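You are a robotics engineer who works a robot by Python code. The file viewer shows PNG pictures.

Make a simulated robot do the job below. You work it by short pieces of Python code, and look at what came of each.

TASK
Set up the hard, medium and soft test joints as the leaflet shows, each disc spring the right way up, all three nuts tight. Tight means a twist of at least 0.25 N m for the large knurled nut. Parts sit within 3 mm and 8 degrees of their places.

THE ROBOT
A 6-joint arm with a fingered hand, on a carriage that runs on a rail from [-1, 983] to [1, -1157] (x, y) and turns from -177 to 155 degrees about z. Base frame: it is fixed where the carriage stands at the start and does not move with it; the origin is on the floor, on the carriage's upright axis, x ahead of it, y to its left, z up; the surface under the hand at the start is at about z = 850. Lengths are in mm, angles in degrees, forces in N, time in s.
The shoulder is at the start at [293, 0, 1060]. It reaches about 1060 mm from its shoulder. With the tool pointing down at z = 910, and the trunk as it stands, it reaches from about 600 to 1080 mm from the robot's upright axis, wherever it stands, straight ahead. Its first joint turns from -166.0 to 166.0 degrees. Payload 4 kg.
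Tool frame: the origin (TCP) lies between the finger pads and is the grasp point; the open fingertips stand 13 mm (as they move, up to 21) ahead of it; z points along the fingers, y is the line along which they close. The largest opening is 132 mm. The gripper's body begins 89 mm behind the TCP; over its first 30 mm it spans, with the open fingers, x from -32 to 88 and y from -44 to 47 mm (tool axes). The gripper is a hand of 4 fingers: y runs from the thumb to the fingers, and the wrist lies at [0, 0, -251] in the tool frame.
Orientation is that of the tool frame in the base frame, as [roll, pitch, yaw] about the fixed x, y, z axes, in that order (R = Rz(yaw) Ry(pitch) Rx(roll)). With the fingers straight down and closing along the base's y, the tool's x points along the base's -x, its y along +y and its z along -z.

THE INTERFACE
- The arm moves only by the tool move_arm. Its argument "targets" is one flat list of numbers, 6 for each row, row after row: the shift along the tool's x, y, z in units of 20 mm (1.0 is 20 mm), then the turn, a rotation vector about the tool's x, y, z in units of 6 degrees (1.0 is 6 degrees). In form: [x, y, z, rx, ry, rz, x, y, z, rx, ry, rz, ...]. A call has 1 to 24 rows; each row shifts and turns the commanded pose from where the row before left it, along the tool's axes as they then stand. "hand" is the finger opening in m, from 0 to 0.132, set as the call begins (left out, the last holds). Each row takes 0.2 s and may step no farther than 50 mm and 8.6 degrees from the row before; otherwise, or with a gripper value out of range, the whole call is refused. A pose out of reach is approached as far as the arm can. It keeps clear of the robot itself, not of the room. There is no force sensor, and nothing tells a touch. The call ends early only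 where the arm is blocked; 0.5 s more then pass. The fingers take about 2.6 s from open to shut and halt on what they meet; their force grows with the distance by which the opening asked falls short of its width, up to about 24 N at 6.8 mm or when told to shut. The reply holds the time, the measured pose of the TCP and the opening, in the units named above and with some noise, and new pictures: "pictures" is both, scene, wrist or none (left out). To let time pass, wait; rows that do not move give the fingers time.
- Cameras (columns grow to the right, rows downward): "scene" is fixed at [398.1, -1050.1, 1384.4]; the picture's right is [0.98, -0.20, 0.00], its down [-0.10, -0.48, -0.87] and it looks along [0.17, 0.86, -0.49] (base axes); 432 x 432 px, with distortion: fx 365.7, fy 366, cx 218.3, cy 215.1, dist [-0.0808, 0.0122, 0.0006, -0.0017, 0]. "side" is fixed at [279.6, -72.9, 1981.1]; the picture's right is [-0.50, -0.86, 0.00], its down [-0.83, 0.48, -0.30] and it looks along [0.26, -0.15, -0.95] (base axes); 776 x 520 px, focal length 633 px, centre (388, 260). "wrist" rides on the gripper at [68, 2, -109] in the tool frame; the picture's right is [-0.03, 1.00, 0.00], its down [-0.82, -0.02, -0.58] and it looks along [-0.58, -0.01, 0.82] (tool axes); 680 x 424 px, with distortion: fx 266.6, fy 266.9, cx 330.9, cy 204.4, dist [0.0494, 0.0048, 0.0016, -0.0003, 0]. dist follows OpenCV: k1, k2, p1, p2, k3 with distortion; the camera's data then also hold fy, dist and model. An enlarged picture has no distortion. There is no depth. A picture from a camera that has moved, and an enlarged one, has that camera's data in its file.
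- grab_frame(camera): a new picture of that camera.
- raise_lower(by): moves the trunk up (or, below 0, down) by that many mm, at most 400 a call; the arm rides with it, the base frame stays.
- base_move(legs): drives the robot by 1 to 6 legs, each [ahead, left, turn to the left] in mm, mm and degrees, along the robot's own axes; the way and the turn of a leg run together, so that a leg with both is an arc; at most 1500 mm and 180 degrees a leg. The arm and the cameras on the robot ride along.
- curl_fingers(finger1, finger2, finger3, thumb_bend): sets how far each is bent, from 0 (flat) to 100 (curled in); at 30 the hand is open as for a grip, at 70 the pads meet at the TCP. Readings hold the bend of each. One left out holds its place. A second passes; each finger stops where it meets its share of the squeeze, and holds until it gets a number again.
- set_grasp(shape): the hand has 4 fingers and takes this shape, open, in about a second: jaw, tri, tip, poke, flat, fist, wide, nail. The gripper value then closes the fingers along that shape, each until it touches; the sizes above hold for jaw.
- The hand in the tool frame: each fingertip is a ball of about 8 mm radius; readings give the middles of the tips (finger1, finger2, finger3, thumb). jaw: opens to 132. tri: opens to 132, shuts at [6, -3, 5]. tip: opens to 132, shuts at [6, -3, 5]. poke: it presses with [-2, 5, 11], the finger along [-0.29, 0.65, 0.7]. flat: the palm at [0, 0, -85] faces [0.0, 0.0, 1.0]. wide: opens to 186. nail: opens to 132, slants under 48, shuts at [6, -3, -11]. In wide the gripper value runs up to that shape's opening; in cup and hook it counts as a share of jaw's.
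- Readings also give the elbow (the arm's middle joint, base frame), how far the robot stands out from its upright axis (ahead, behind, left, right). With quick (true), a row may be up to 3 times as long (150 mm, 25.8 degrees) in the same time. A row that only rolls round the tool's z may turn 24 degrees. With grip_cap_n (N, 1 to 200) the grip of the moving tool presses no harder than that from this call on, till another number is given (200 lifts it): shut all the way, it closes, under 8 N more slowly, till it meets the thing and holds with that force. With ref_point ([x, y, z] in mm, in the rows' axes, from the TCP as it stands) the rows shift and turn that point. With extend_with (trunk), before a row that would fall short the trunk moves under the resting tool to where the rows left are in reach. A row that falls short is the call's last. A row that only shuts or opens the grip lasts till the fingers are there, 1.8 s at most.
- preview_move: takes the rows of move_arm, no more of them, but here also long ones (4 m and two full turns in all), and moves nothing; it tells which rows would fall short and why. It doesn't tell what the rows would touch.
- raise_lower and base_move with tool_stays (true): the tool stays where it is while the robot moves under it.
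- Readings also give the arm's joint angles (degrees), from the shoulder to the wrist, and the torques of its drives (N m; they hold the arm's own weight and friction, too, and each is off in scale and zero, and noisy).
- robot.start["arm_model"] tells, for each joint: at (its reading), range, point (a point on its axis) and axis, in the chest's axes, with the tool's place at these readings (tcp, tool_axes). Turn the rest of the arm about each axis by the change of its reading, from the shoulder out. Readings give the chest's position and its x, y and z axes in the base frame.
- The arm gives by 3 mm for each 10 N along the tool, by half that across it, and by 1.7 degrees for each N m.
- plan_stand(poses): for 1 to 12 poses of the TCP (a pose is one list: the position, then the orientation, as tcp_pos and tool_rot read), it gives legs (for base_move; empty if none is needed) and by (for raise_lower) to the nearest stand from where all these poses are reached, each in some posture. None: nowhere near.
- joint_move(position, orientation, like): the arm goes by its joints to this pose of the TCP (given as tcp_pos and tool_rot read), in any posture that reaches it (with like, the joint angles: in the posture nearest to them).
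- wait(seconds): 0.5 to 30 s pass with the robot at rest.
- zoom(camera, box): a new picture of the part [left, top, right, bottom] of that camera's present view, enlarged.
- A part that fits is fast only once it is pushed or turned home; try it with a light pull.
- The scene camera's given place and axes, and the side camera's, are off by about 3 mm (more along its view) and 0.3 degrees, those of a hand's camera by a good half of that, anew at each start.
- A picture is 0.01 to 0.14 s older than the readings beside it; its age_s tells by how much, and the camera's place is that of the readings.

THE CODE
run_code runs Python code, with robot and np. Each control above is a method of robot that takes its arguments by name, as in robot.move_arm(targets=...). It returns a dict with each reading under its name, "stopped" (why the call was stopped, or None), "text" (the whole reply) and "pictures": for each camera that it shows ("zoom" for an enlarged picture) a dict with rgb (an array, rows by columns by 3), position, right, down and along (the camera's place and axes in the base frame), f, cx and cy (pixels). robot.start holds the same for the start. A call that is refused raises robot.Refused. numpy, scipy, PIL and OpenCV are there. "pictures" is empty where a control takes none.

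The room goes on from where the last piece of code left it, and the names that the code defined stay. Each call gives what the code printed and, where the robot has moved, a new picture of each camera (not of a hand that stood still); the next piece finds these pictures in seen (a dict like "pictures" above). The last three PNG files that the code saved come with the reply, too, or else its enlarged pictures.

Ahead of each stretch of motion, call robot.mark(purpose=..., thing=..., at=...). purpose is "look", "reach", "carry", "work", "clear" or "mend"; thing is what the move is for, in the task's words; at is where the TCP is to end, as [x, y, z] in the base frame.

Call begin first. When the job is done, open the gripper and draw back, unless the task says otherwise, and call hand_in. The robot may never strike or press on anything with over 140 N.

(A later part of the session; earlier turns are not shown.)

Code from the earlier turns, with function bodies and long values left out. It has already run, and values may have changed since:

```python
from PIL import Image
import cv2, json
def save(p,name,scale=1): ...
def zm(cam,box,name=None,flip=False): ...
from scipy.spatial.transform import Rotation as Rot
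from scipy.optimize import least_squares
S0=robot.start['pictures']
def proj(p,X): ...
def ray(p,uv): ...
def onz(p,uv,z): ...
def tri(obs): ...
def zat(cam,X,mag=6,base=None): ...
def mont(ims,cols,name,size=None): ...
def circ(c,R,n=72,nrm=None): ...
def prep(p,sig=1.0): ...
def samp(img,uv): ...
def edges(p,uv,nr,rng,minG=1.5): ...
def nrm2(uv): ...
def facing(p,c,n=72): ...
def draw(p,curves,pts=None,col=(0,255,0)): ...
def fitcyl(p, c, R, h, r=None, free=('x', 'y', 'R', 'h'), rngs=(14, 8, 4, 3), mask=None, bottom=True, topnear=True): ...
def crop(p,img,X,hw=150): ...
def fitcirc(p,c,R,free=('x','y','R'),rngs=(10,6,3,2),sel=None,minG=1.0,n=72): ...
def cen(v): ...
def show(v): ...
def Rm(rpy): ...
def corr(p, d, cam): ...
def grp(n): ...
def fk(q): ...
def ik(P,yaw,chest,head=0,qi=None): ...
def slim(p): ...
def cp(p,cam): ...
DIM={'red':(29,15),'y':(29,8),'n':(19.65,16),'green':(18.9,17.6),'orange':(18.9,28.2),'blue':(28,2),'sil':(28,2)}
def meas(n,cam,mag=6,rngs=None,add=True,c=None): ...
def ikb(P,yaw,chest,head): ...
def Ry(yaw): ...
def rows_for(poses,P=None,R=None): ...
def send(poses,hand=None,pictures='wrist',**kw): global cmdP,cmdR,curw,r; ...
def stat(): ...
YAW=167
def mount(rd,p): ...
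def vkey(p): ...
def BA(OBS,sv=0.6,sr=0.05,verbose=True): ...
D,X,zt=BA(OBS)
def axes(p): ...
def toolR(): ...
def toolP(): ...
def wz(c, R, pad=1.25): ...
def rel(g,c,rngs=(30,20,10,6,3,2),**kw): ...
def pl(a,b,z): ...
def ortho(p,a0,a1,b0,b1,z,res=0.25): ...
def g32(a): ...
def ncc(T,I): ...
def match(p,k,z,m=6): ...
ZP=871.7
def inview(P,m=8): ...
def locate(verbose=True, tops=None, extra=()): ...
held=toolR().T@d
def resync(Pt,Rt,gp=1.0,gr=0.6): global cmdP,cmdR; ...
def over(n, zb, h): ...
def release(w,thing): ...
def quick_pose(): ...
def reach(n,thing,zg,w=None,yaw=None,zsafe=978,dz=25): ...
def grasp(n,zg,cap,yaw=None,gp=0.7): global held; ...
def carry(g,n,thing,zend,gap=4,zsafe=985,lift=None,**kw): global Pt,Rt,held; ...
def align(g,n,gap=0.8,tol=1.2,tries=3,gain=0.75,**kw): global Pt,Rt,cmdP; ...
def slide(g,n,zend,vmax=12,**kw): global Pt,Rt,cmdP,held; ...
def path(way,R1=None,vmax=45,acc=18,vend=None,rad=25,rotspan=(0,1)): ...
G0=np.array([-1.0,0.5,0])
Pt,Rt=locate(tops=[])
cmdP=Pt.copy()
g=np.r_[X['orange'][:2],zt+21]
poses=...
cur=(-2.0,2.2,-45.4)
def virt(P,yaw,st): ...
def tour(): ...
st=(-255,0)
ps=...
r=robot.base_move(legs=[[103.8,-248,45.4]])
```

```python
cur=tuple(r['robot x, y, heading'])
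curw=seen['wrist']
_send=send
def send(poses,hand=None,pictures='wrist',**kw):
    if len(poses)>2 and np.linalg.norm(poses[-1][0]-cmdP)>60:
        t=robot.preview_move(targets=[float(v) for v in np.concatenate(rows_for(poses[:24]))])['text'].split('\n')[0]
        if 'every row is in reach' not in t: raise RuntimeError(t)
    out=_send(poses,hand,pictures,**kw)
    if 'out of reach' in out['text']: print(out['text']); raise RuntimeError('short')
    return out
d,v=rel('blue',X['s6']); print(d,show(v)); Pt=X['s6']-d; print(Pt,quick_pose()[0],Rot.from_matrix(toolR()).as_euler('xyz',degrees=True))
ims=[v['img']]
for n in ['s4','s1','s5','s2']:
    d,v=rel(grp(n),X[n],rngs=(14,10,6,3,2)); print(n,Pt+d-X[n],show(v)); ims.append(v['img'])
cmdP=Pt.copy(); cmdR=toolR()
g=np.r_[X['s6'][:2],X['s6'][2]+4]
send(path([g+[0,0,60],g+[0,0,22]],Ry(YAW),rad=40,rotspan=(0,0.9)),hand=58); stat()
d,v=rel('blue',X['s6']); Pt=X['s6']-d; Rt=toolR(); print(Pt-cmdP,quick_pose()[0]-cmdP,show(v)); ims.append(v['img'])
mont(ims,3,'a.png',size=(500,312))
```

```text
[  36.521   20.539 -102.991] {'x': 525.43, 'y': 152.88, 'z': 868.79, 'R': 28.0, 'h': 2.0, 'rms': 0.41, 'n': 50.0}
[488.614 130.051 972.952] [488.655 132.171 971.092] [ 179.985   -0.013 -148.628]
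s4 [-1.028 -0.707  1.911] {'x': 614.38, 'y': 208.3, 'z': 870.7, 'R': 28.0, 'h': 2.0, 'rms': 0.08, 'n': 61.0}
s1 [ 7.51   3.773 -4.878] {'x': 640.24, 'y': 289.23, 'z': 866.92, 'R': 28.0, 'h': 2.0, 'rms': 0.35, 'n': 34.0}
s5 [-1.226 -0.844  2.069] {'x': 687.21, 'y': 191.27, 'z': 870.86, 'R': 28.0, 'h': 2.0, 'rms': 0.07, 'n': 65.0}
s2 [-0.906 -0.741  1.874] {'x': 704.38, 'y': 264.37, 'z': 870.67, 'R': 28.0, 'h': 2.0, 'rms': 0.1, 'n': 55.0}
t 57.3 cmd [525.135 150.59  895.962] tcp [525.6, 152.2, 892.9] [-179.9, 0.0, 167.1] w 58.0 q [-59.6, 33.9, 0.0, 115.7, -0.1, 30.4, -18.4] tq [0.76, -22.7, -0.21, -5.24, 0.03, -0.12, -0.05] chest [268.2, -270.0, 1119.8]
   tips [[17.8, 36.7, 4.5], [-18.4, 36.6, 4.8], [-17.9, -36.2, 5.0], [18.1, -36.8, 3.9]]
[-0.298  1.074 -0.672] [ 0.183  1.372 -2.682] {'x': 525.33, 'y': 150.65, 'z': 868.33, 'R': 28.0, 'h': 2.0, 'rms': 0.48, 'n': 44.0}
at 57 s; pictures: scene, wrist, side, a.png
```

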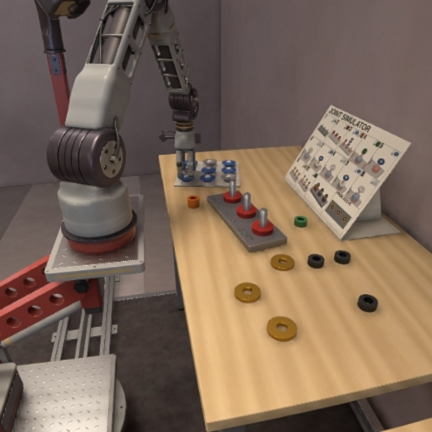

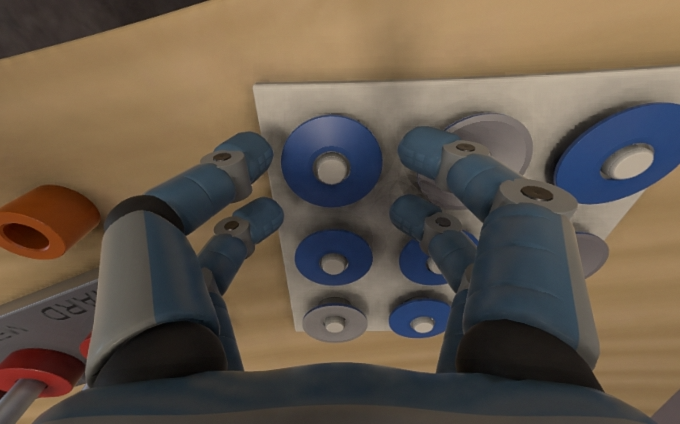

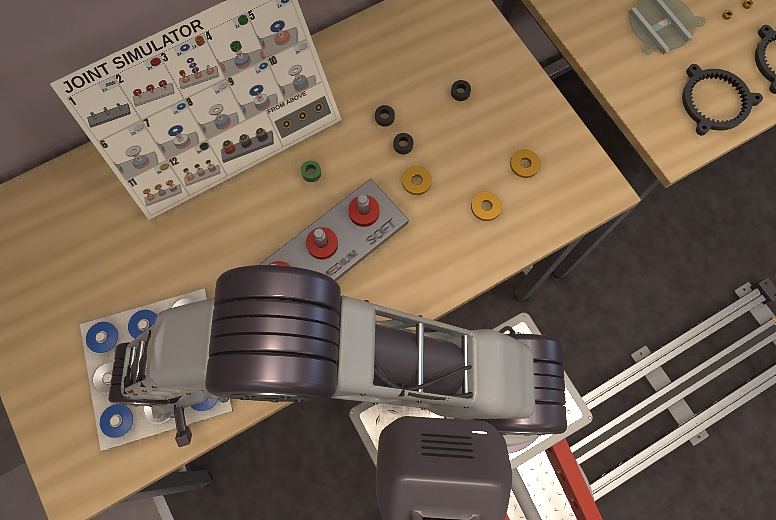

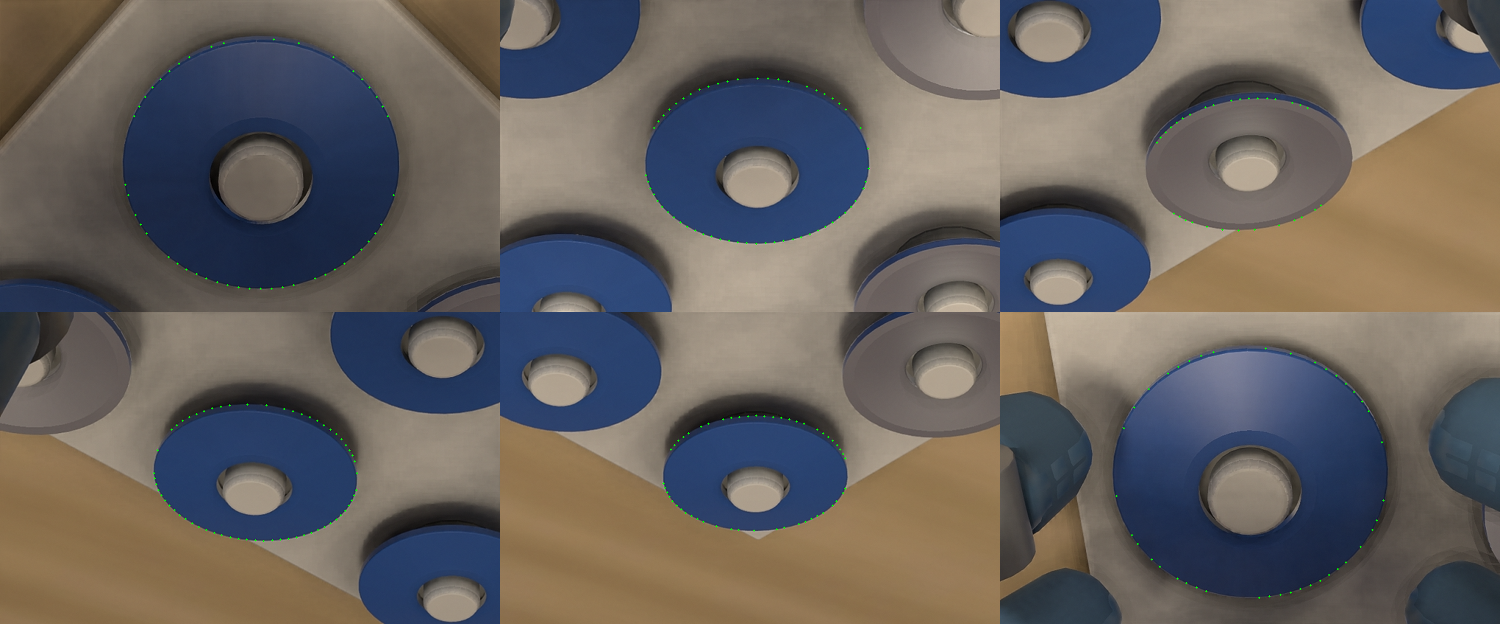

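```python
# model: list of (radius, dz from reference top, part of circle, weight)
MOD={'red':[(29,-0.4,'far',1),(28.6,0,'near',.5),(29,-14.7,'near',1),(11.3,0,'all',.3)],
     'y':[(29,-0.4,'far',1),(28.6,0,'near',.5),(29,-7.7,'near',1),(11.3,0,'all',.3)],
     'n':[(19.65,0,'far',1),(19.65,0,'near',.7),(19.65,-16,'near',1),(10.25,0,'all',.5)],
     'green':[(18.95,-0.4,'far',1),(18.6,0,'near',.7),(18.95,-17.3,'near',1),(11.2,0,'all',.3)],
     'orange':[(18.95,-0.4,'far',1),(18.6,0,'near',.7),(18.95,-27.9,'near',1),(11.2,0,'all',.3)],
     'blue':[(28,0,'far',1),(28,0,'near',.5),(28,-2,'near',1)],
     'sil':[(28,0,'far',1),(28,0,'near',1),(28,-2,'near',1),(26.1,0,'all',.5)]}
def modelpts(p,g,c,tilt=(0,0),n=96,c0=None):
    Rk=Rot.from_rotvec(np.radians([tilt[0],tilt[1],0])).as_matrix(); fa=facing(p,c if c0 is None else c0,n); U=[];N=[];Wt=[]
    for R,dz,part,w in MOD[g]:
        uv=proj(p,circ(np.asarray(c)+Rk@[0,0,dz],R,n,Rk)); nr=nrm2(uv)
        m={'far':fa<0.2,'near':fa>0.3,'all':fa<9}[part]
        U.append(uv[m]);N.append(nr[m]);Wt.append(np.full(m.sum(),w))
    return np.concatenate(U),np.concatenate(N),np.concatenate(Wt)
def fit3(p,g,c,dxy=4,dz=5,tilt=False,sig=1.5):
    c=np.array(c,float); img=np.log(cv2.GaussianBlur(np.asarray(p['rgb']).astype(np.float32),(0,0),sig)+12)
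    gx=cv2.Sobel(img,cv2.CV_32F,1,0,ksize=3)/8; gy=cv2.Sobel(img,cv2.CV_32F,0,1,ksize=3)/8
    Jxx,Jxy,Jyy=(gx*gx).sum(2),(gx*gy).sum(2),(gy*gy).sum(2); H,W=Jxx.shape
    dist=np.linalg.norm(c-p['position']); w=(c-p['position'])/dist; s=p['f']/dist; m=int(dxy*s); sh=np.arange(-m,m+1,2); best=(-1,)
    for t in np.arange(-dz,dz+.01,0.5):
        U,N,Wt=modelpts(p,g,c+w*t); ui=np.round(U).astype(int)
        x=np.clip(ui[:,0][:,None,None]+sh[None,None,:],0,W-1); y=np.clip(ui[:,1][:,None,None]+sh[None,:,None],0,H-1)
        a,b=N[:,0][:,None,None],N[:,1][:,None,None]; xx,xy,yy=Jxx[y,x],Jxy[y,x],Jyy[y,x]
        gn=np.sqrt(np.maximum(a*a*xx+2*a*b*xy+b*b*yy,0)); gt=np.sqrt(np.maximum(b*b*xx-2*a*b*xy+a*a*yy,0))
        e=np.maximum(gn-gt,0); sc=((e/(e+0.02))*Wt[:,None,None]).sum(0)/Wt.sum(); i,j=np.unravel_index(sc.argmax(),sc.shape)
        if sc[i,j]>best[0]: best=(sc[i,j],t,sh[j],sh[i])
    c1=c+w*best[1]; u=proj(p,c1)[0]+best[2:4]; c1=p['position']+ray(p,u)[0]*np.linalg.norm(c1-p['position']); x=np.r_[c1,0,0]
    for rg in (3.5,2.5,2):
        c0=x[:3].copy(); U,N,Wt=modelpts(p,g,c0,x[3:]); e,ok,gm=edges(p,U,N,rg,0.6); Wt=Wt*np.sqrt(gm/(gm+2))
        f=lambda y:np.r_[(((modelpts(p,g,y[:3],y[3:],c0=c0)[0]-e)*N).sum(1)*Wt)[ok],0.05*(y[:3]-c0),y[3:]*(0.3 if tilt else 100)]
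        S=least_squares(f,x,loss='cauchy',f_scale=0.5); x=S.x
    a=np.ascontiguousarray(np.asarray(p['rgb']).copy())
    for q,o in zip(modelpts(p,g,x[:3],x[3:],c0=c0)[0],ok): cv2.circle(a,(int(round(q[0])),int(round(q[1]))),1,(0,255,0) if o else (255,0,255),-1)
    return dict(x=x[0],y=x[1],z=x[2],tx=x[3],ty=x[4],score=best[0],rms=np.median(abs(S.fun)),n=ok.sum(),img=a)
def rel(g,c,tilt=False,dxy=4,dz=5,**kw):
    R,h=DIM[g]; p=wz(np.array(c)-[0,0,h/3],R,1.3); v=fit3(p,g,c,dxy,dz,tilt); v['p']=p
    return cen(v)-toolP(),v
def show(v): return {k:round(float(x),2) for k,x in v.items() if k not in('img','p') and x is not None}
ims=[]
for n in ['s6','s7','s0','s8','s5','orange']:
    d,v=rel(grp(n),X[n]); print(n,'tcp',X[n]-d-cmdP,show(v)); ims.append(v['img'])
    if n=='s6':
        Pt=X[n]-d; v6=v
        h=fitcirc(v['p'],cen(v)+[0,0,3.3],10.3,free=('z','R'),rngs=(6,4,2)); print('hole',show(h),h['z']-v['z'])
        print('tilt',show(fit3(v['p'],'blue',cen(v),tilt=True)))
mont(ims,3,'a.png',size=(500,312))
```

```text
s6 tcp [ 0.428  0.905 -1.544] {'x': 524.61, 'y': 150.82, 'z': 869.2, 'tx': -0.0, 'ty': 0.0, 'score': 0.85, 'rms': 0.15, 'n': 100.0}
hole {'x': 524.61, 'y': 150.82, 'z': 872.04, 'R': 10.41, 'rms': 0.06, 'n': 57.0} 2.834430758618055
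tilt {'x': 524.89, 'y': 150.72, 'z': 869.4, 'tx': 0.41, 'ty': 1.45, 'score': 0.84, 'rms': 0.09, 'n': 88.0}
s7 tcp [ 0.337  0.969 -1.722] {'x': 597.73, 'y': 133.88, 'z': 869.38, 'tx': 0.0, 'ty': 0.0, 'score': 0.86, 'rms': 0.1, 'n': 99.0}
s0 tcp [ 0.352  0.655 -1.578] {'x': 558.48, 'y': 297.07, 'z': 869.24, 'tx': 0.0, 'ty': -0.0, 'score': 0.69, 'rms': 0.08, 'n': 73.0}
s8 tcp [ 0.561  3.882 -2.87 ] {'x': 671.09, 'y': 116.84, 'z': 873.53, 'tx': -0.0, 'ty': 0.0, 'score': 0.62, 'rms': 0.1, 'n': 127.0}
s5 tcp [ 0.591  0.924 -1.89 ] {'x': 687.45, 'y': 190.04, 'z': 869.55, 'tx': 0.0, 'ty': -0.0, 'score': 0.75, 'rms': 0.13, 'n': 88.0}
orange tcp [ 1.027 -0.527 -4.06 ] {'x': 522.04, 'y': -33.02, 'z': 879.54, 'tx': -0.0, 'ty': 0.0, 'score': 0.57, 'rms': 0.13, 'n': 105.0}
at 57 s; pictures: a.png
```

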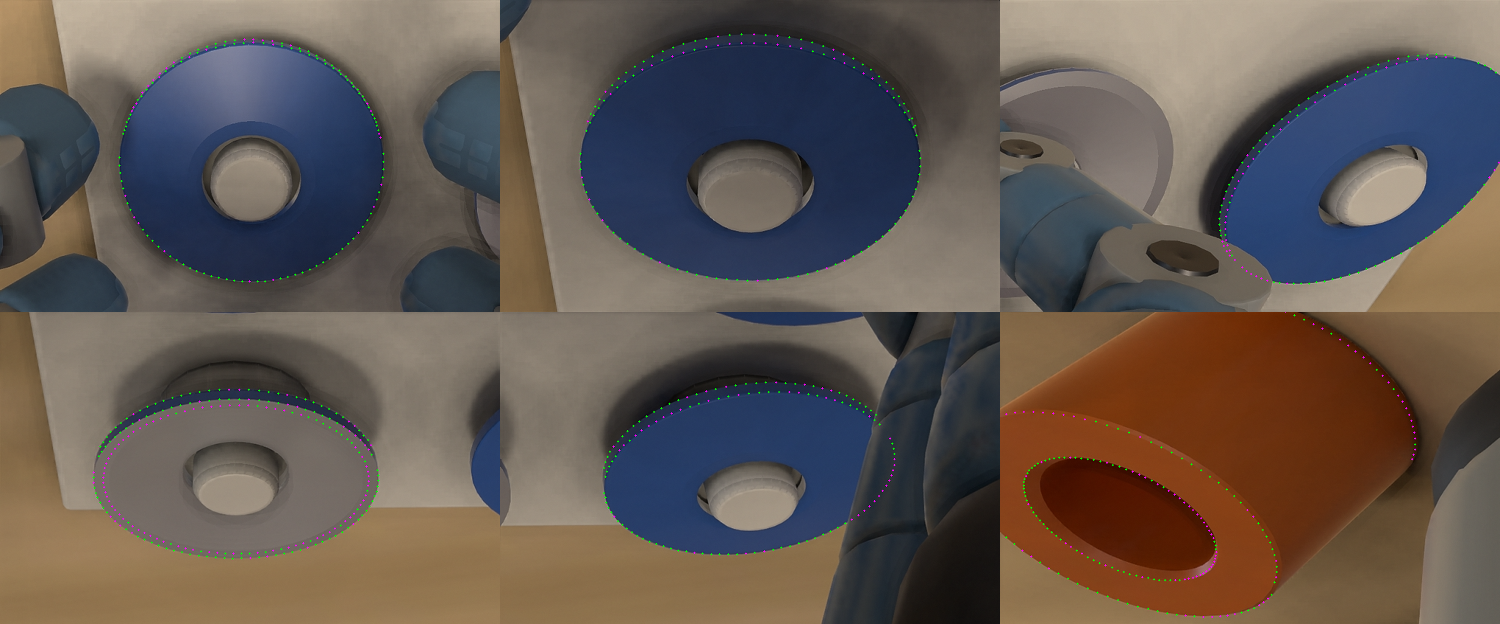

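```python
MOD['blue'].append((10.41,2.85,'all',.6)); MOD['sil'].append((10.41,-2.85,'all',.4))
sc=cp(S0['scene'],'scene')
for n in ['s1','s3','s8']:
    X[n]=onz(sc,proj(sc,X[n])[0],874.2); print(n,X[n])
def lower(n,zg,yaw=None,gp=0.7):
    global Pt,Rt
    yaw=YAW if yaw is None else yaw
    resync(Pt,Rt,gp,0.3); g=np.r_[X[n][:2],zg]-Ry(yaw)@G0
    send(path([g+[0,0,13],g],Ry(yaw),vmax=12,acc=10,rad=5))
    d,v=rel(grp(n),X[n]+toolP()-g,dxy=3,dz=3); Pt=X[n]-d; Rt=toolR(); Image.fromarray(v['img']).save('rel.png')
    print('at grip: part in tool axes',Rt.T@d,'tcp-aim',Pt-g,show(v)); return Pt-g
def grip(g,cap,c=None):
    global held
    send([(cmdP.copy(),cmdR.copy())],hand=0,grip_cap_n=cap); stat()
    d,v=rel(g,toolP()+c,dxy=3,dz=4,tilt=False); held=toolR().T@d; print('held',held,show(v)); Image.fromarray(v['img']).save('rel.png')
    return v
e=lower('s6',X['s6'][2]+4.5)
save(zat('scene',X['s6'],9),'b.png',2)
```

```text
s1 [631.867 279.944 874.2  ]
s3 [541.99  223.291 874.2  ]
s8 [671.083 116.756 874.2  ]
at grip: part in tool axes [-1.181  0.64   5.384] tcp-aim [-0.208 -0.088  0.884] {'x': 524.17, 'y': 149.41, 'z': 870.65, 'tx': 0.0, 'ty': 0.0, 'score': 0.86, 'rms': 0.11, 'n': 155.0}
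at 58 s; pictures: scene, wrist, side, rel.png, b.png
```

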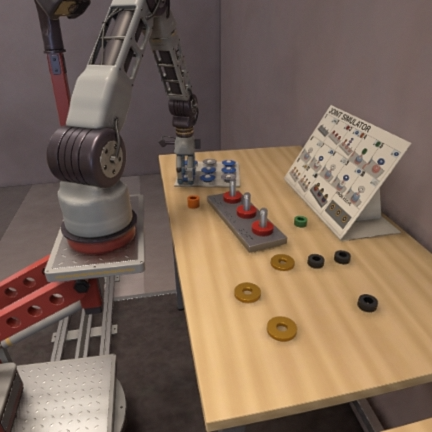

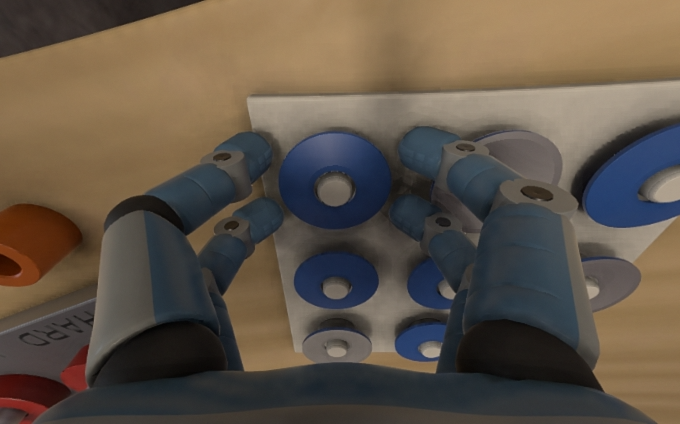

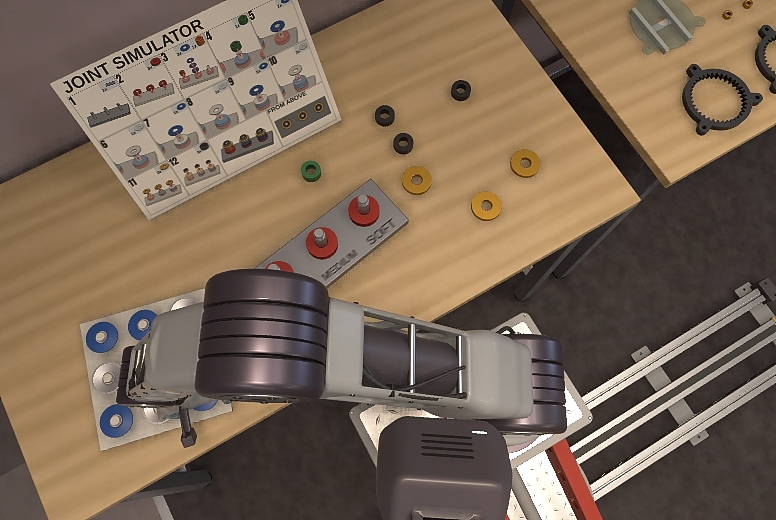

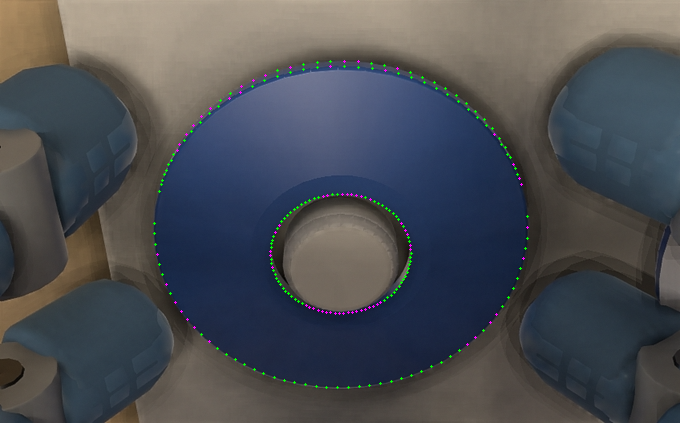

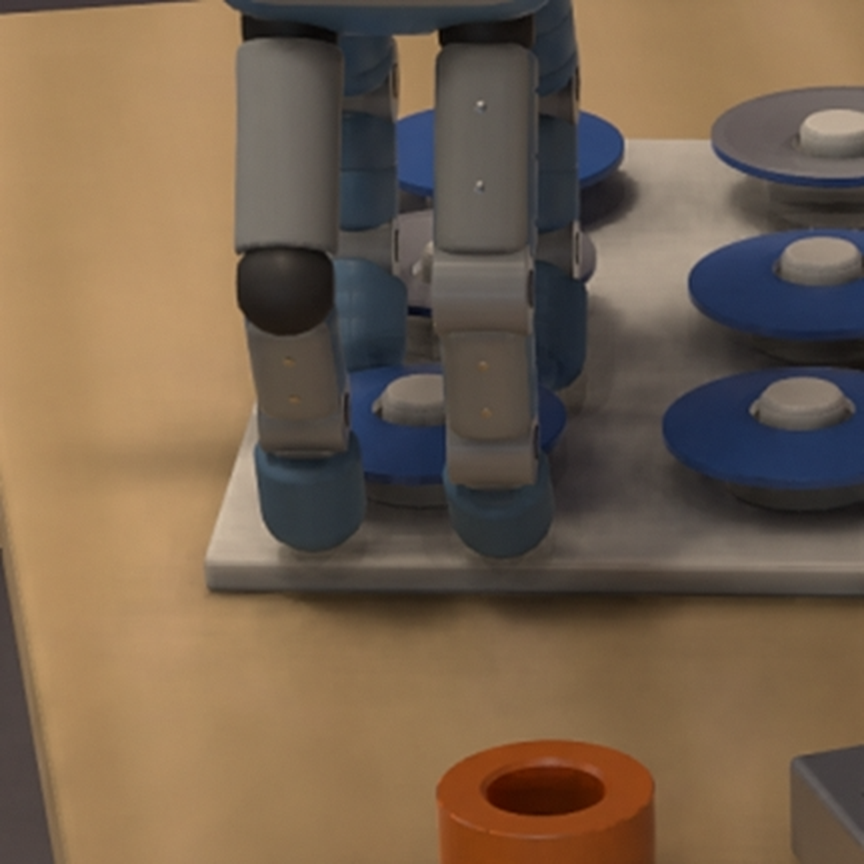

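```python
v=grip('blue',10,[0,0,-5.4]); print(show(fit3(v['p'],'blue',cen(v),tilt=True)))
save(zat('scene',X['s6'],9),'b.png',2)
```

```text
t 59.9 cmd [524.048 150.328 874.462] tcp [523.7, 150.8, 874.6] [-179.9, 0.0, 167.1] w 39.7 q [-59.7, 35.9, 0.0, 116.2, -0.2, 28.0, -18.3] tq [0.62, -22.74, -0.3, -4.86, 0.04, -0.21, 0.02] chest [268.2, -270.0, 1119.8]
   tips [[17.8, 27.6, 5.0], [-18.0, 26.6, 5.4], [-17.5, -27.7, 5.4], [19.2, -27.1, 5.3]]
held [-0.902  1.305  5.166] {'x': 524.08, 'y': 150.17, 'z': 870.98, 'tx': -0.0, 'ty': -0.0, 'score': 0.74, 'rms': 0.13, 'n': 150.0}
{'x': 524.11, 'y': 150.17, 'z': 870.95, 'tx': -0.44, 'ty': -0.02, 'score': 0.75, 'rms': 0.12, 'n': 152.0}
at 60 s; pictures: scene, wrist, side, rel.png, b.png
```

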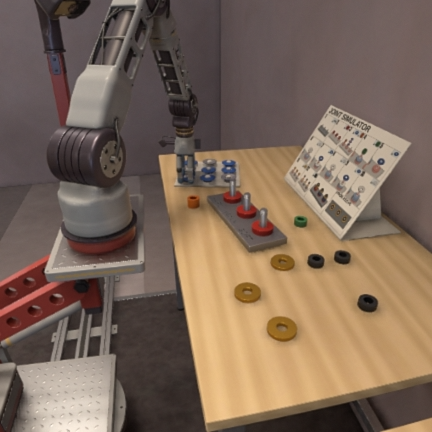

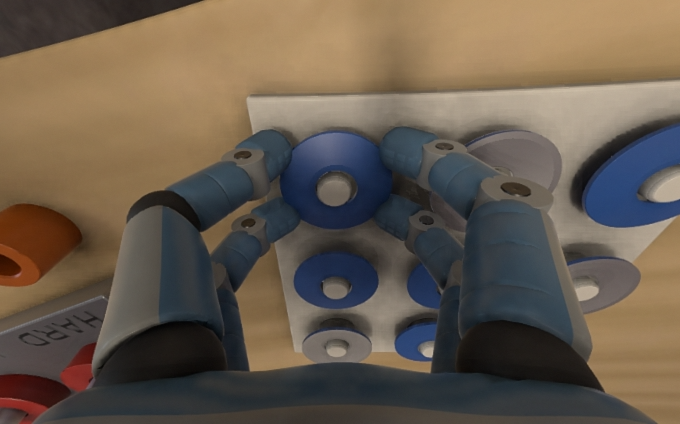

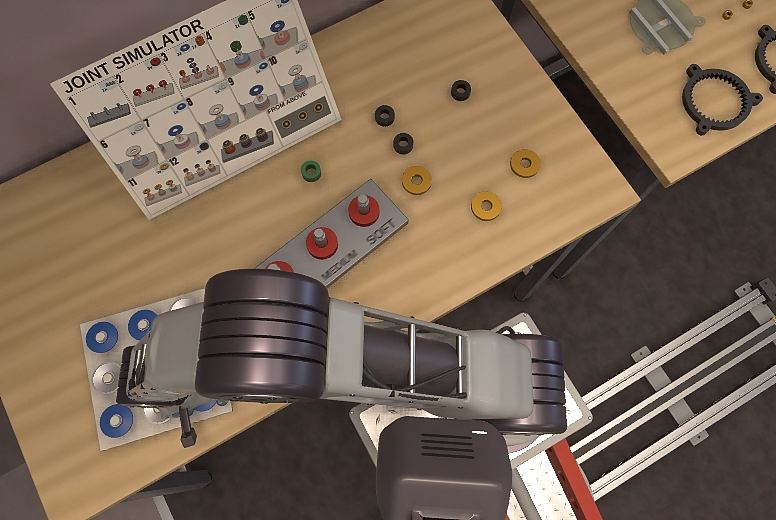

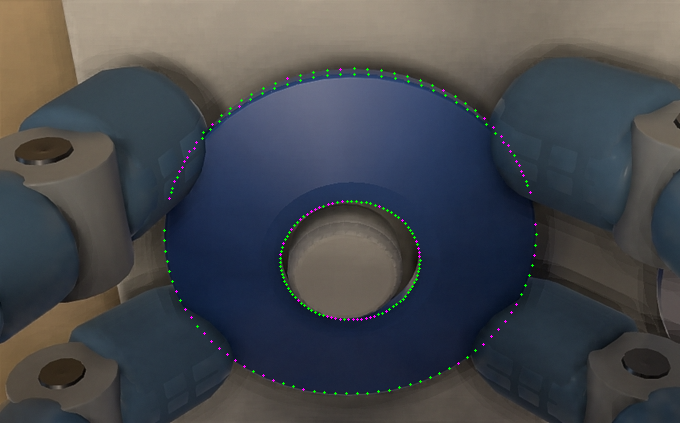

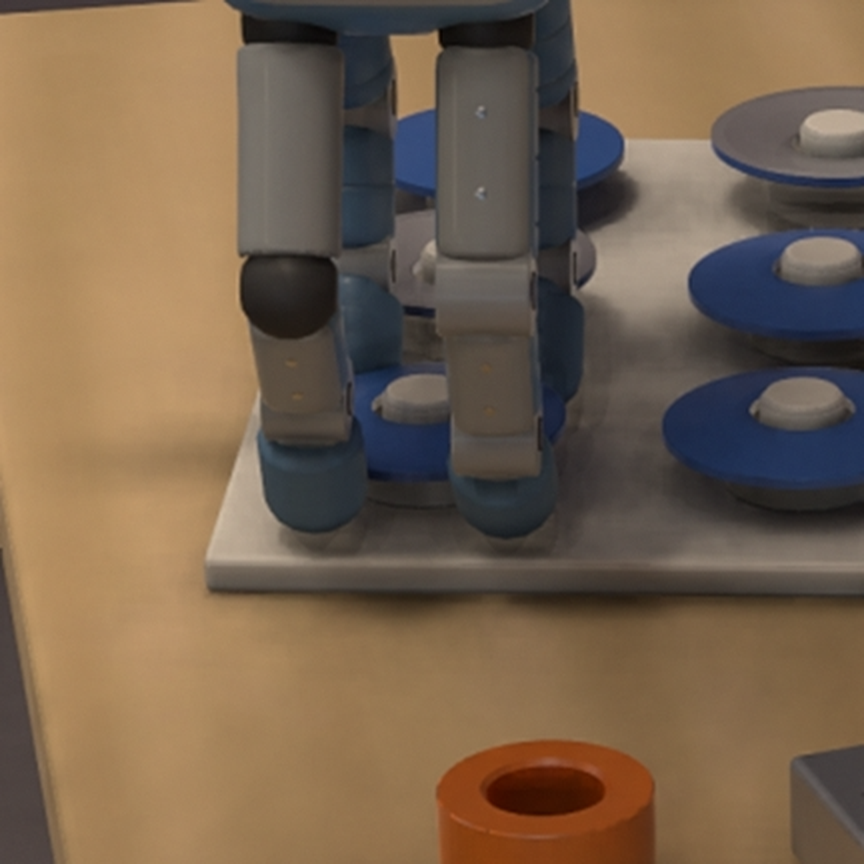

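```python
DIM['sil']=(28,4.85)
def carry(g,n,thing,zend,gap=4,lift=None,**kw):
    global held,Pt,Rt,cmdP
    h=DIM[g][1]; robot.mark(purpose='carry',thing=thing,at=list(over(n,zend,h)))
    hov=over(n,X[n][2]+gap,h); zs=max(hov[2]+22,972)
    keep=cmdP.copy(); ps=[(keep+[0,0,5],cmdR),(keep+[0,0,15],cmdR)]; cmdP=ps[-1][0]
    a=np.r_[cmdP[:2],zs]; L=np.linalg.norm((hov-a)[:2])
    ps+=path([a,np.r_[hov[:2],zs],hov],Ry(YAW),acc=30,rad=[lift or min(70,L*0.4),20],rotspan=(0.15,0.85)); cmdP=keep
    send(ps); stat()
    d,v=rel(g,toolP()+toolR()@held,dxy=3,dz=3); h2=toolR().T@d; print('held',h2,'slip',h2-held,show(v),'tilt',[round(fit3(v['p'],g,cen(v),1,1,tilt=True)[k],1) for k in('tx','ty')]); held=h2; Image.fromarray(v['img']).save('rel.png')
    Pt,Rt=locate(**kw); err=Pt+Rt@(held+[0,0,h])-X[n]; print('off cmd',Pt-cmdP,'underside - stud top',err)
    return err
resync(Pt,Rt,0.5,0.3)
err=carry('blue','med','disc spring',ZP+15,gap=3,tops=[])
```

```text
t 63.6 cmd [ 660.204 -157.22   947.135] tcp [658.2, -155.0, 945.2] [-179.9, 0.0, 167.1] w 39.4 q [-17.3, 20.4, 0.0, 129.7, -0.2, 29.9, -60.7] tq [0.29, -17.64, -0.14, -5.25, -0.02, -0.18, 0.04] chest [268.2, -270.0, 1119.8]
   tips [[17.8, 27.6, 5.0], [-18.0, 26.6, 5.4], [-17.5, -27.7, 5.4], [19.2, -27.1, 5.3]]
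held [-0.871  1.38   4.915] slip [ 0.031  0.076 -0.251] {'x': 660.23, 'y': -154.23, 'z': 940.77, 'tx': -0.0, 'ty': -0.0, 'score': 0.75, 'rms': 0.17, 'n': 139.0} tilt [np.float64(-0.5), np.float64(-0.4)]
locate ['t0', 't1', 't2', 't3'] shift [ 0.174 -0.529  0.028 -0.01  -0.009  0.005] sd [0.205 0.197 0.239] res 0.1
off cmd [-0.949  1.307 -1.413] underside - stud top [-0.95   1.379  1.838]
at 64 s; pictures: scene, wrist, side, rel.png
```

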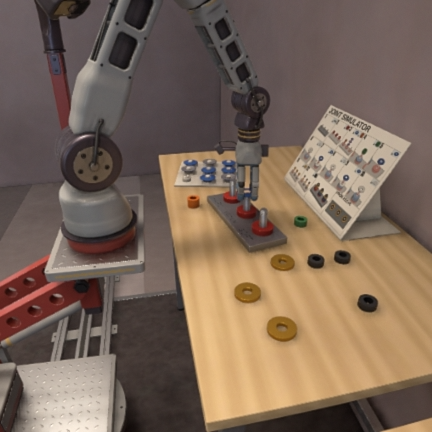

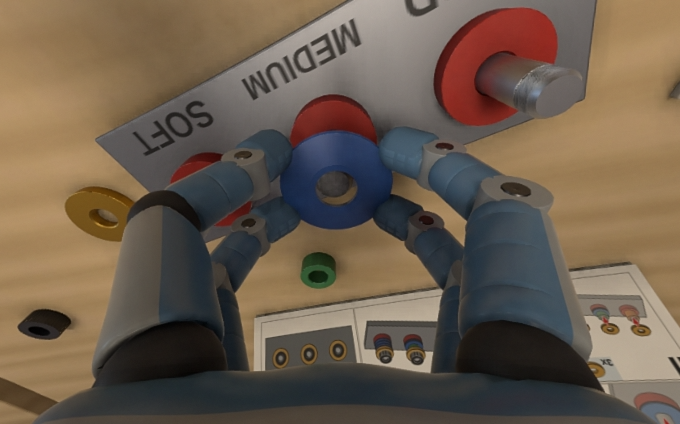

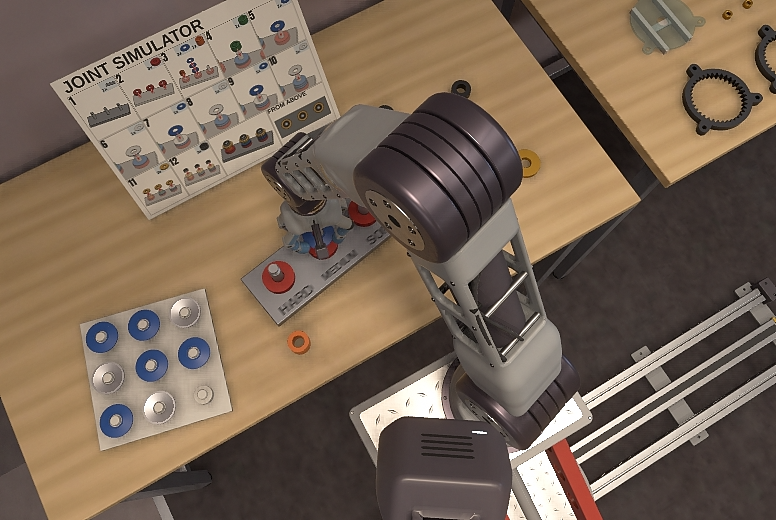

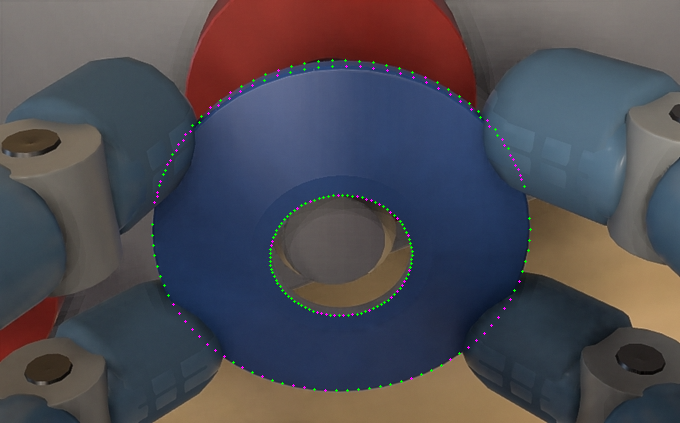

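```python
err=align('blue','med',gap=-1.0,tol=0.8,gain=0.8,tops=[])
if np.linalg.norm(err[:2])<1.0: e=slide('blue','med',ZP+15+5,tops=[])
save(zat('scene',np.r_[X['med'][:2],900],9),'b.png',2)
```

```text
locate ['t0', 't1', 't2', 't3'] shift [ 0.796 -0.248  0.247 -0.014 -0.01   0.042] sd [0.205 0.196 0.243] res 0.4
  moved [ 0.76  -1.103 -2.27 ] -> underside - stud top [-0.037  0.101 -0.244] [-179.9, 0.0, 167.1]
t 66.4 cmd [ 660.217 -157.3    898.615] tcp [659.8, -156.8, 898.6] [-179.9, 0.0, 167.1] w 39.5 q [-17.1, 26.5, 0.0, 130.8, -0.3, 22.7, -60.8] tq [0.52, -18.82, -0.28, -3.8, -0.03, -0.07, 0.06] chest [268.2, -270.0, 1119.8]
   tips [[17.8, 27.6, 5.0], [-18.0, 26.6, 5.4], [-17.5, -27.7, 5.4], [19.2, -27.1, 5.3]]
locate ['t0', 't1', 't2', 't3'] shift [ 0.058 -0.945  0.481 -0.006  0.001 -0.018] sd [0.158 0.152 0.208] res 0.2
held [-1.098  1.491  5.129] slip [-0.226  0.111  0.214] underside - aim [-0.366 -0.077 -0.253]
at 66 s; pictures: scene, wrist, side, rel.png, b.png
```

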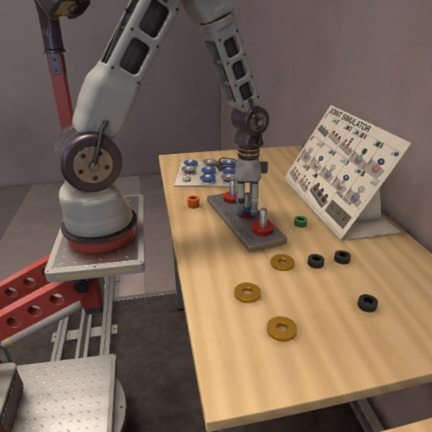

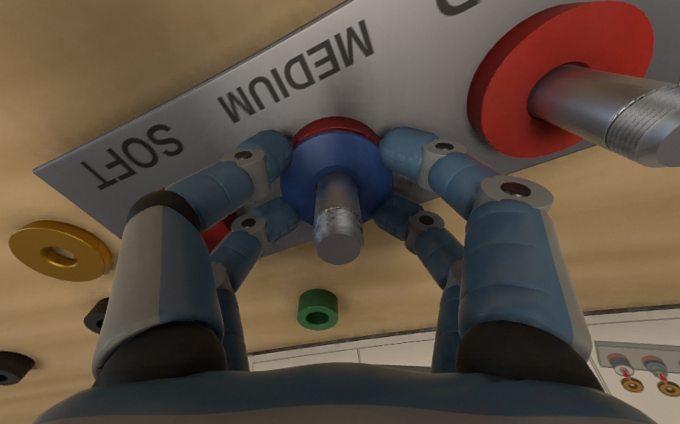

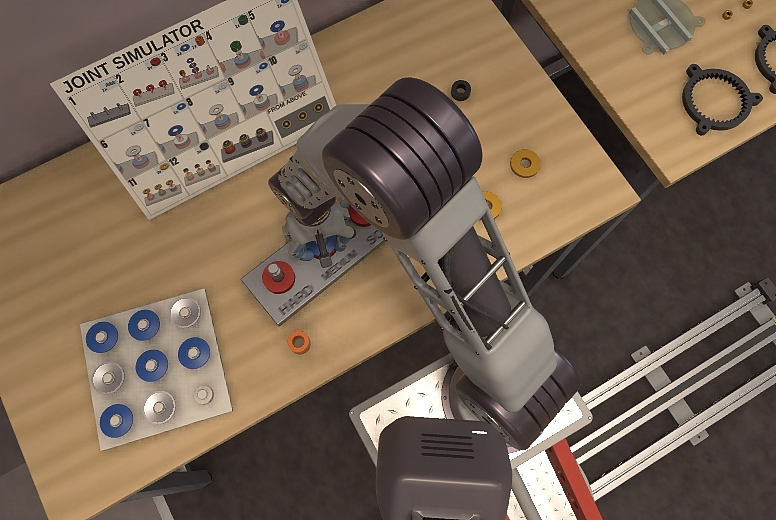

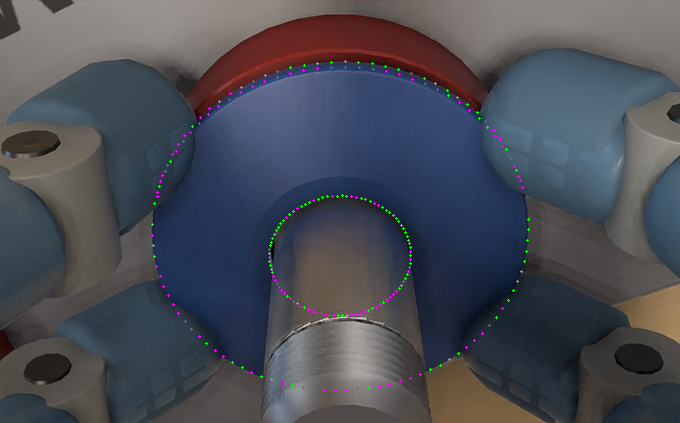

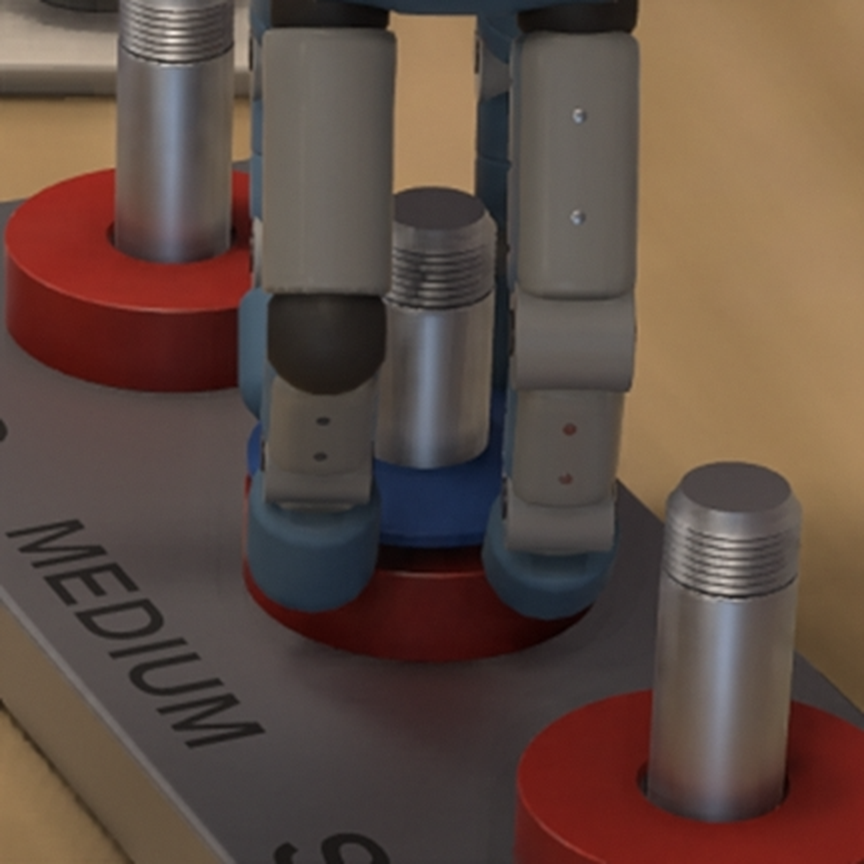

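```python
def reach(n,thing,zg,w=None,yaw=None,zsafe=974,dz=22):
    yaw=YAW if yaw is None else yaw
    g=np.r_[X[n][:2],zg]-Ry(yaw)@G0; robot.mark(purpose='reach',thing=thing,at=list(g))
    a=np.r_[cmdP[:2],max(zsafe+10,cmdP[2])]; u=(g-a)*[1,1,0]; L=np.linalg.norm(u)
    send(path([a,np.r_[g[:2],zsafe if L<260 else zsafe-10],g+[0,0,dz]],Ry(yaw),rad=[26,55],rotspan=(0.2,0.85)),hand=w); stat()
    d,v=rel(grp(n),X[n]); Pt=X[n]-d; Image.fromarray(v['img']).save('rel.png')
    print('by part',Pt-cmdP,'by readings',quick_pose()[0]-cmdP,show(v))
    assert np.linalg.norm(Pt-quick_pose()[0])<3.5 and v['score']>0.5
    return Pt,toolR()
resync(Pt,Rt,0.3,0.3)
release(58,'disc spring')
d,v=rel('blue',np.r_[X['med'][:2],ZP+17]+toolP()-Pt,dxy=2,dz=3); print('lying at',Pt+d-np.r_[X['med'][:2],ZP],show(v))
Pt,Rt=reach('s7','disc spring',X['s7'][2]+4.5)
save(zat('scene',np.r_[X['med'][:2],900],9),'b.png',2)
```

```text
lying at [-0.095 -0.154 17.247] {'x': 661.23, 'y': -155.33, 'z': 888.47, 'tx': 0.0, 'ty': 0.0, 'score': 0.66, 'rms': 0.09, 'n': 113.0}
t 70.7 cmd [597.077 133.453 896.462] tcp [597.3, 132.7, 896.3] [-179.9, 0.0, 167.1] w 58.5 q [-51.7, 35.8, 0.0, 110.9, -0.2, 33.4, -26.3] tq [0.35, -24.25, -0.46, -5.32, 0.1, -0.21, -0.03] chest [268.2, -270.0, 1119.8]
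   tips [[17.5, 37.3, 5.4], [-17.8, 37.3, 6.0], [-18.4, -36.9, 5.1], [18.9, -37.7, 5.2]]
by part [ 0.513 -1.601  0.69 ] by readings [ 0.52  -0.918  0.266] {'x': 598.47, 'y': 134.23, 'z': 869.96, 'tx': 0.0, 'ty': 0.0, 'score': 0.85, 'rms': 0.09, 'n': 174.0}
at 71 s; pictures: scene, wrist, side, rel.png, b.png
```

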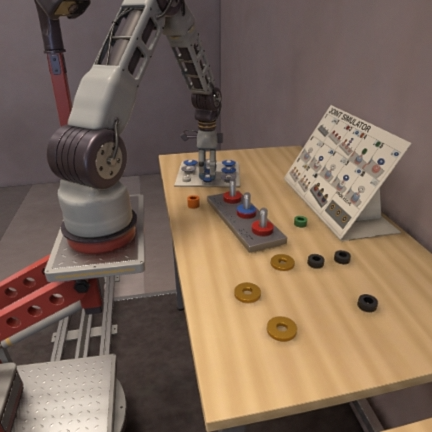

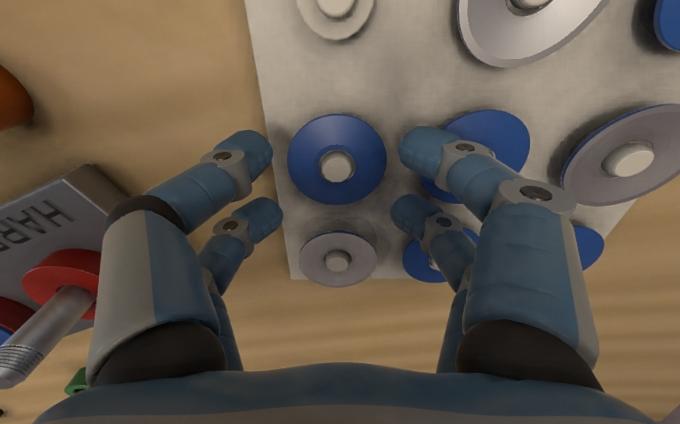

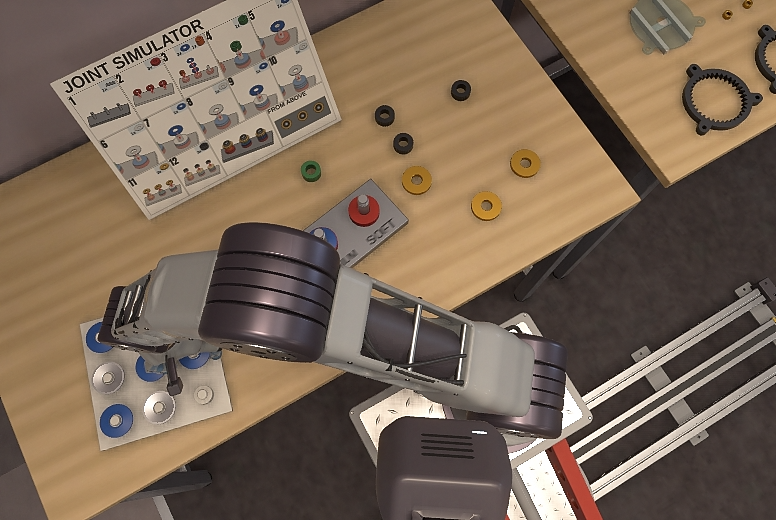

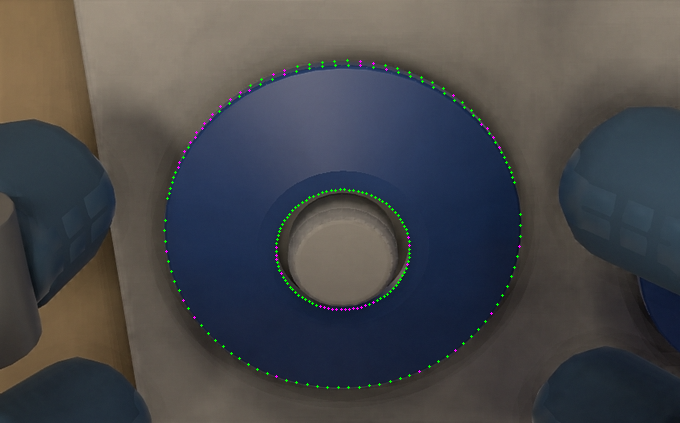

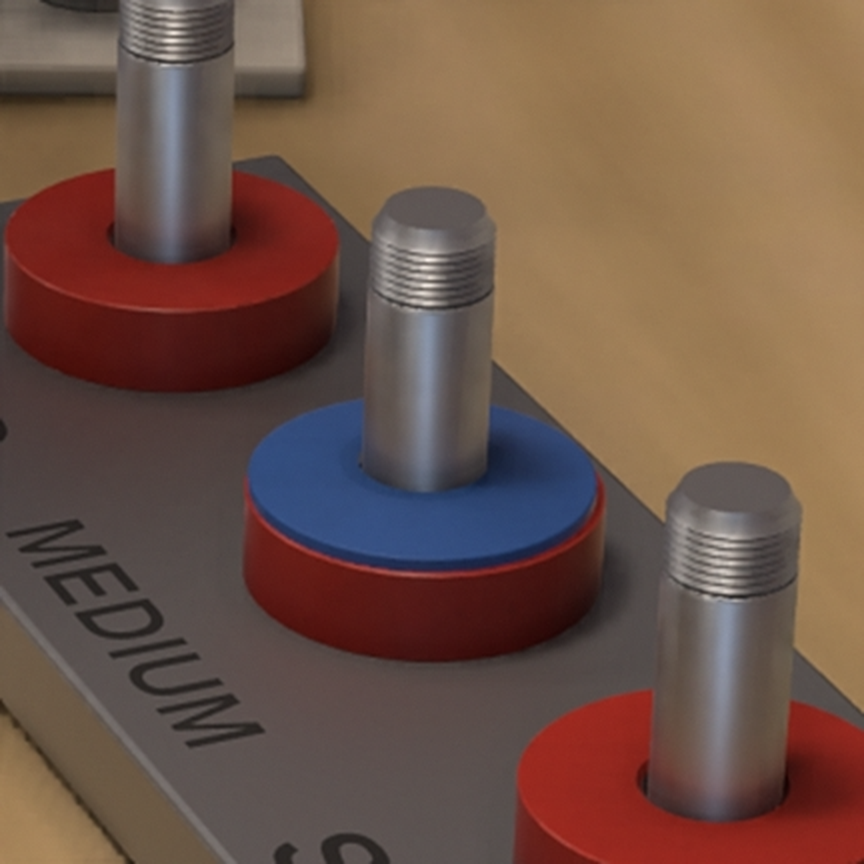

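```python
G0=np.array([-1.0,0.9,0])
def spring(n,stud,zrest):
    global Pt,Rt
    g=grp(n); e=lower(n,X[n][2]+4.3)
    assert np.linalg.norm(e[:2])<2.3 and abs(e[2])<2.0, 'off at grip'
    v=grip(g,10,[0,0,-4.3-e[2]]); assert 35<r['gripper_width']<47 and v['score']>0.5
    resync(Pt,Rt,0.5,0.3)
    err=carry(g,stud,'disc spring',zrest,gap=3 if g=='blue' else 4.5,tops=[])
    err=align(g,stud,gap=-1.0 if g=='blue' else 1.0,tol=0.8,gain=0.8,tops=[])
    assert np.linalg.norm(err[:2])<1.0
    e=slide(g,stud,zrest+3.5,tops=[]); assert np.linalg.norm(e)<2.5
    resync(Pt,Rt,0.3,0.3)
    release(58,'disc spring')
    d,v=rel(g,np.r_[X[stud][:2],zrest+DIM[g][1]]+toolP()-Pt,dxy=2,dz=3); print('lying at',Pt+d-np.r_[X[stud][:2],ZP],show(v))
spring('s7','med',ZP+15+2.5)
Pt,Rt=reach('s4','disc spring',X['s4'][2]+4.3)
save(zat('scene',np.r_[X['med'][:2],900],9),'b.png',2)
```

```text
at grip: part in tool axes [-0.941 -0.269  4.589] tcp-aim [0.316 1.127 0.288] {'x': 598.09, 'y': 133.67, 'z': 869.0, 'tx': 0.0, 'ty': 0.0, 'score': 0.86, 'rms': 0.13, 'n': 163.0}
t 73.7 cmd [596.987 133.063 874.262] tcp [596.7, 134.2, 873.9] [-179.9, 0.0, 166.7] w 23.3 q [-51.9, 38.3, 0.0, 110.8, -0.2, 31.0, -25.6] tq [0.1, -23.86, -0.65, -5.24, 0.05, -0.26, 0.04] chest [268.1, -270.1, 1119.8]
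   tips [[17.4, 10.9, 1.4], [-18.1, 10.6, 0.6], [-17.2, -11.3, 1.4], [18.7, -12.8, 1.8]]
held [-0.207  1.33  -0.456] {'x': 597.65, 'y': 134.98, 'z': 874.55, 'tx': 0.0, 'ty': -0.0, 'score': 0.2, 'rms': 0.13, 'n': 54.0}
Traceback (most recent call last):
  File "code50", line 16, in <module>
    spring('s7','med',ZP+15+2.5)
    ~~~~~~^^^^^^^^^^^^^^^^^^^^^^
  File "code50", line 7, in spring
    v=grip(g,10,[0,0,-4.3-e[2]]); assert 35<r['gripper_width']<47 and v['score']>0.5
                                         ^^^^^^^^^^^^^^^^^^^^^^^^^^^^^^^^^^^^^^^^^^^
AssertionError
at 74 s; pictures: scene, wrist, side, rel.png
```

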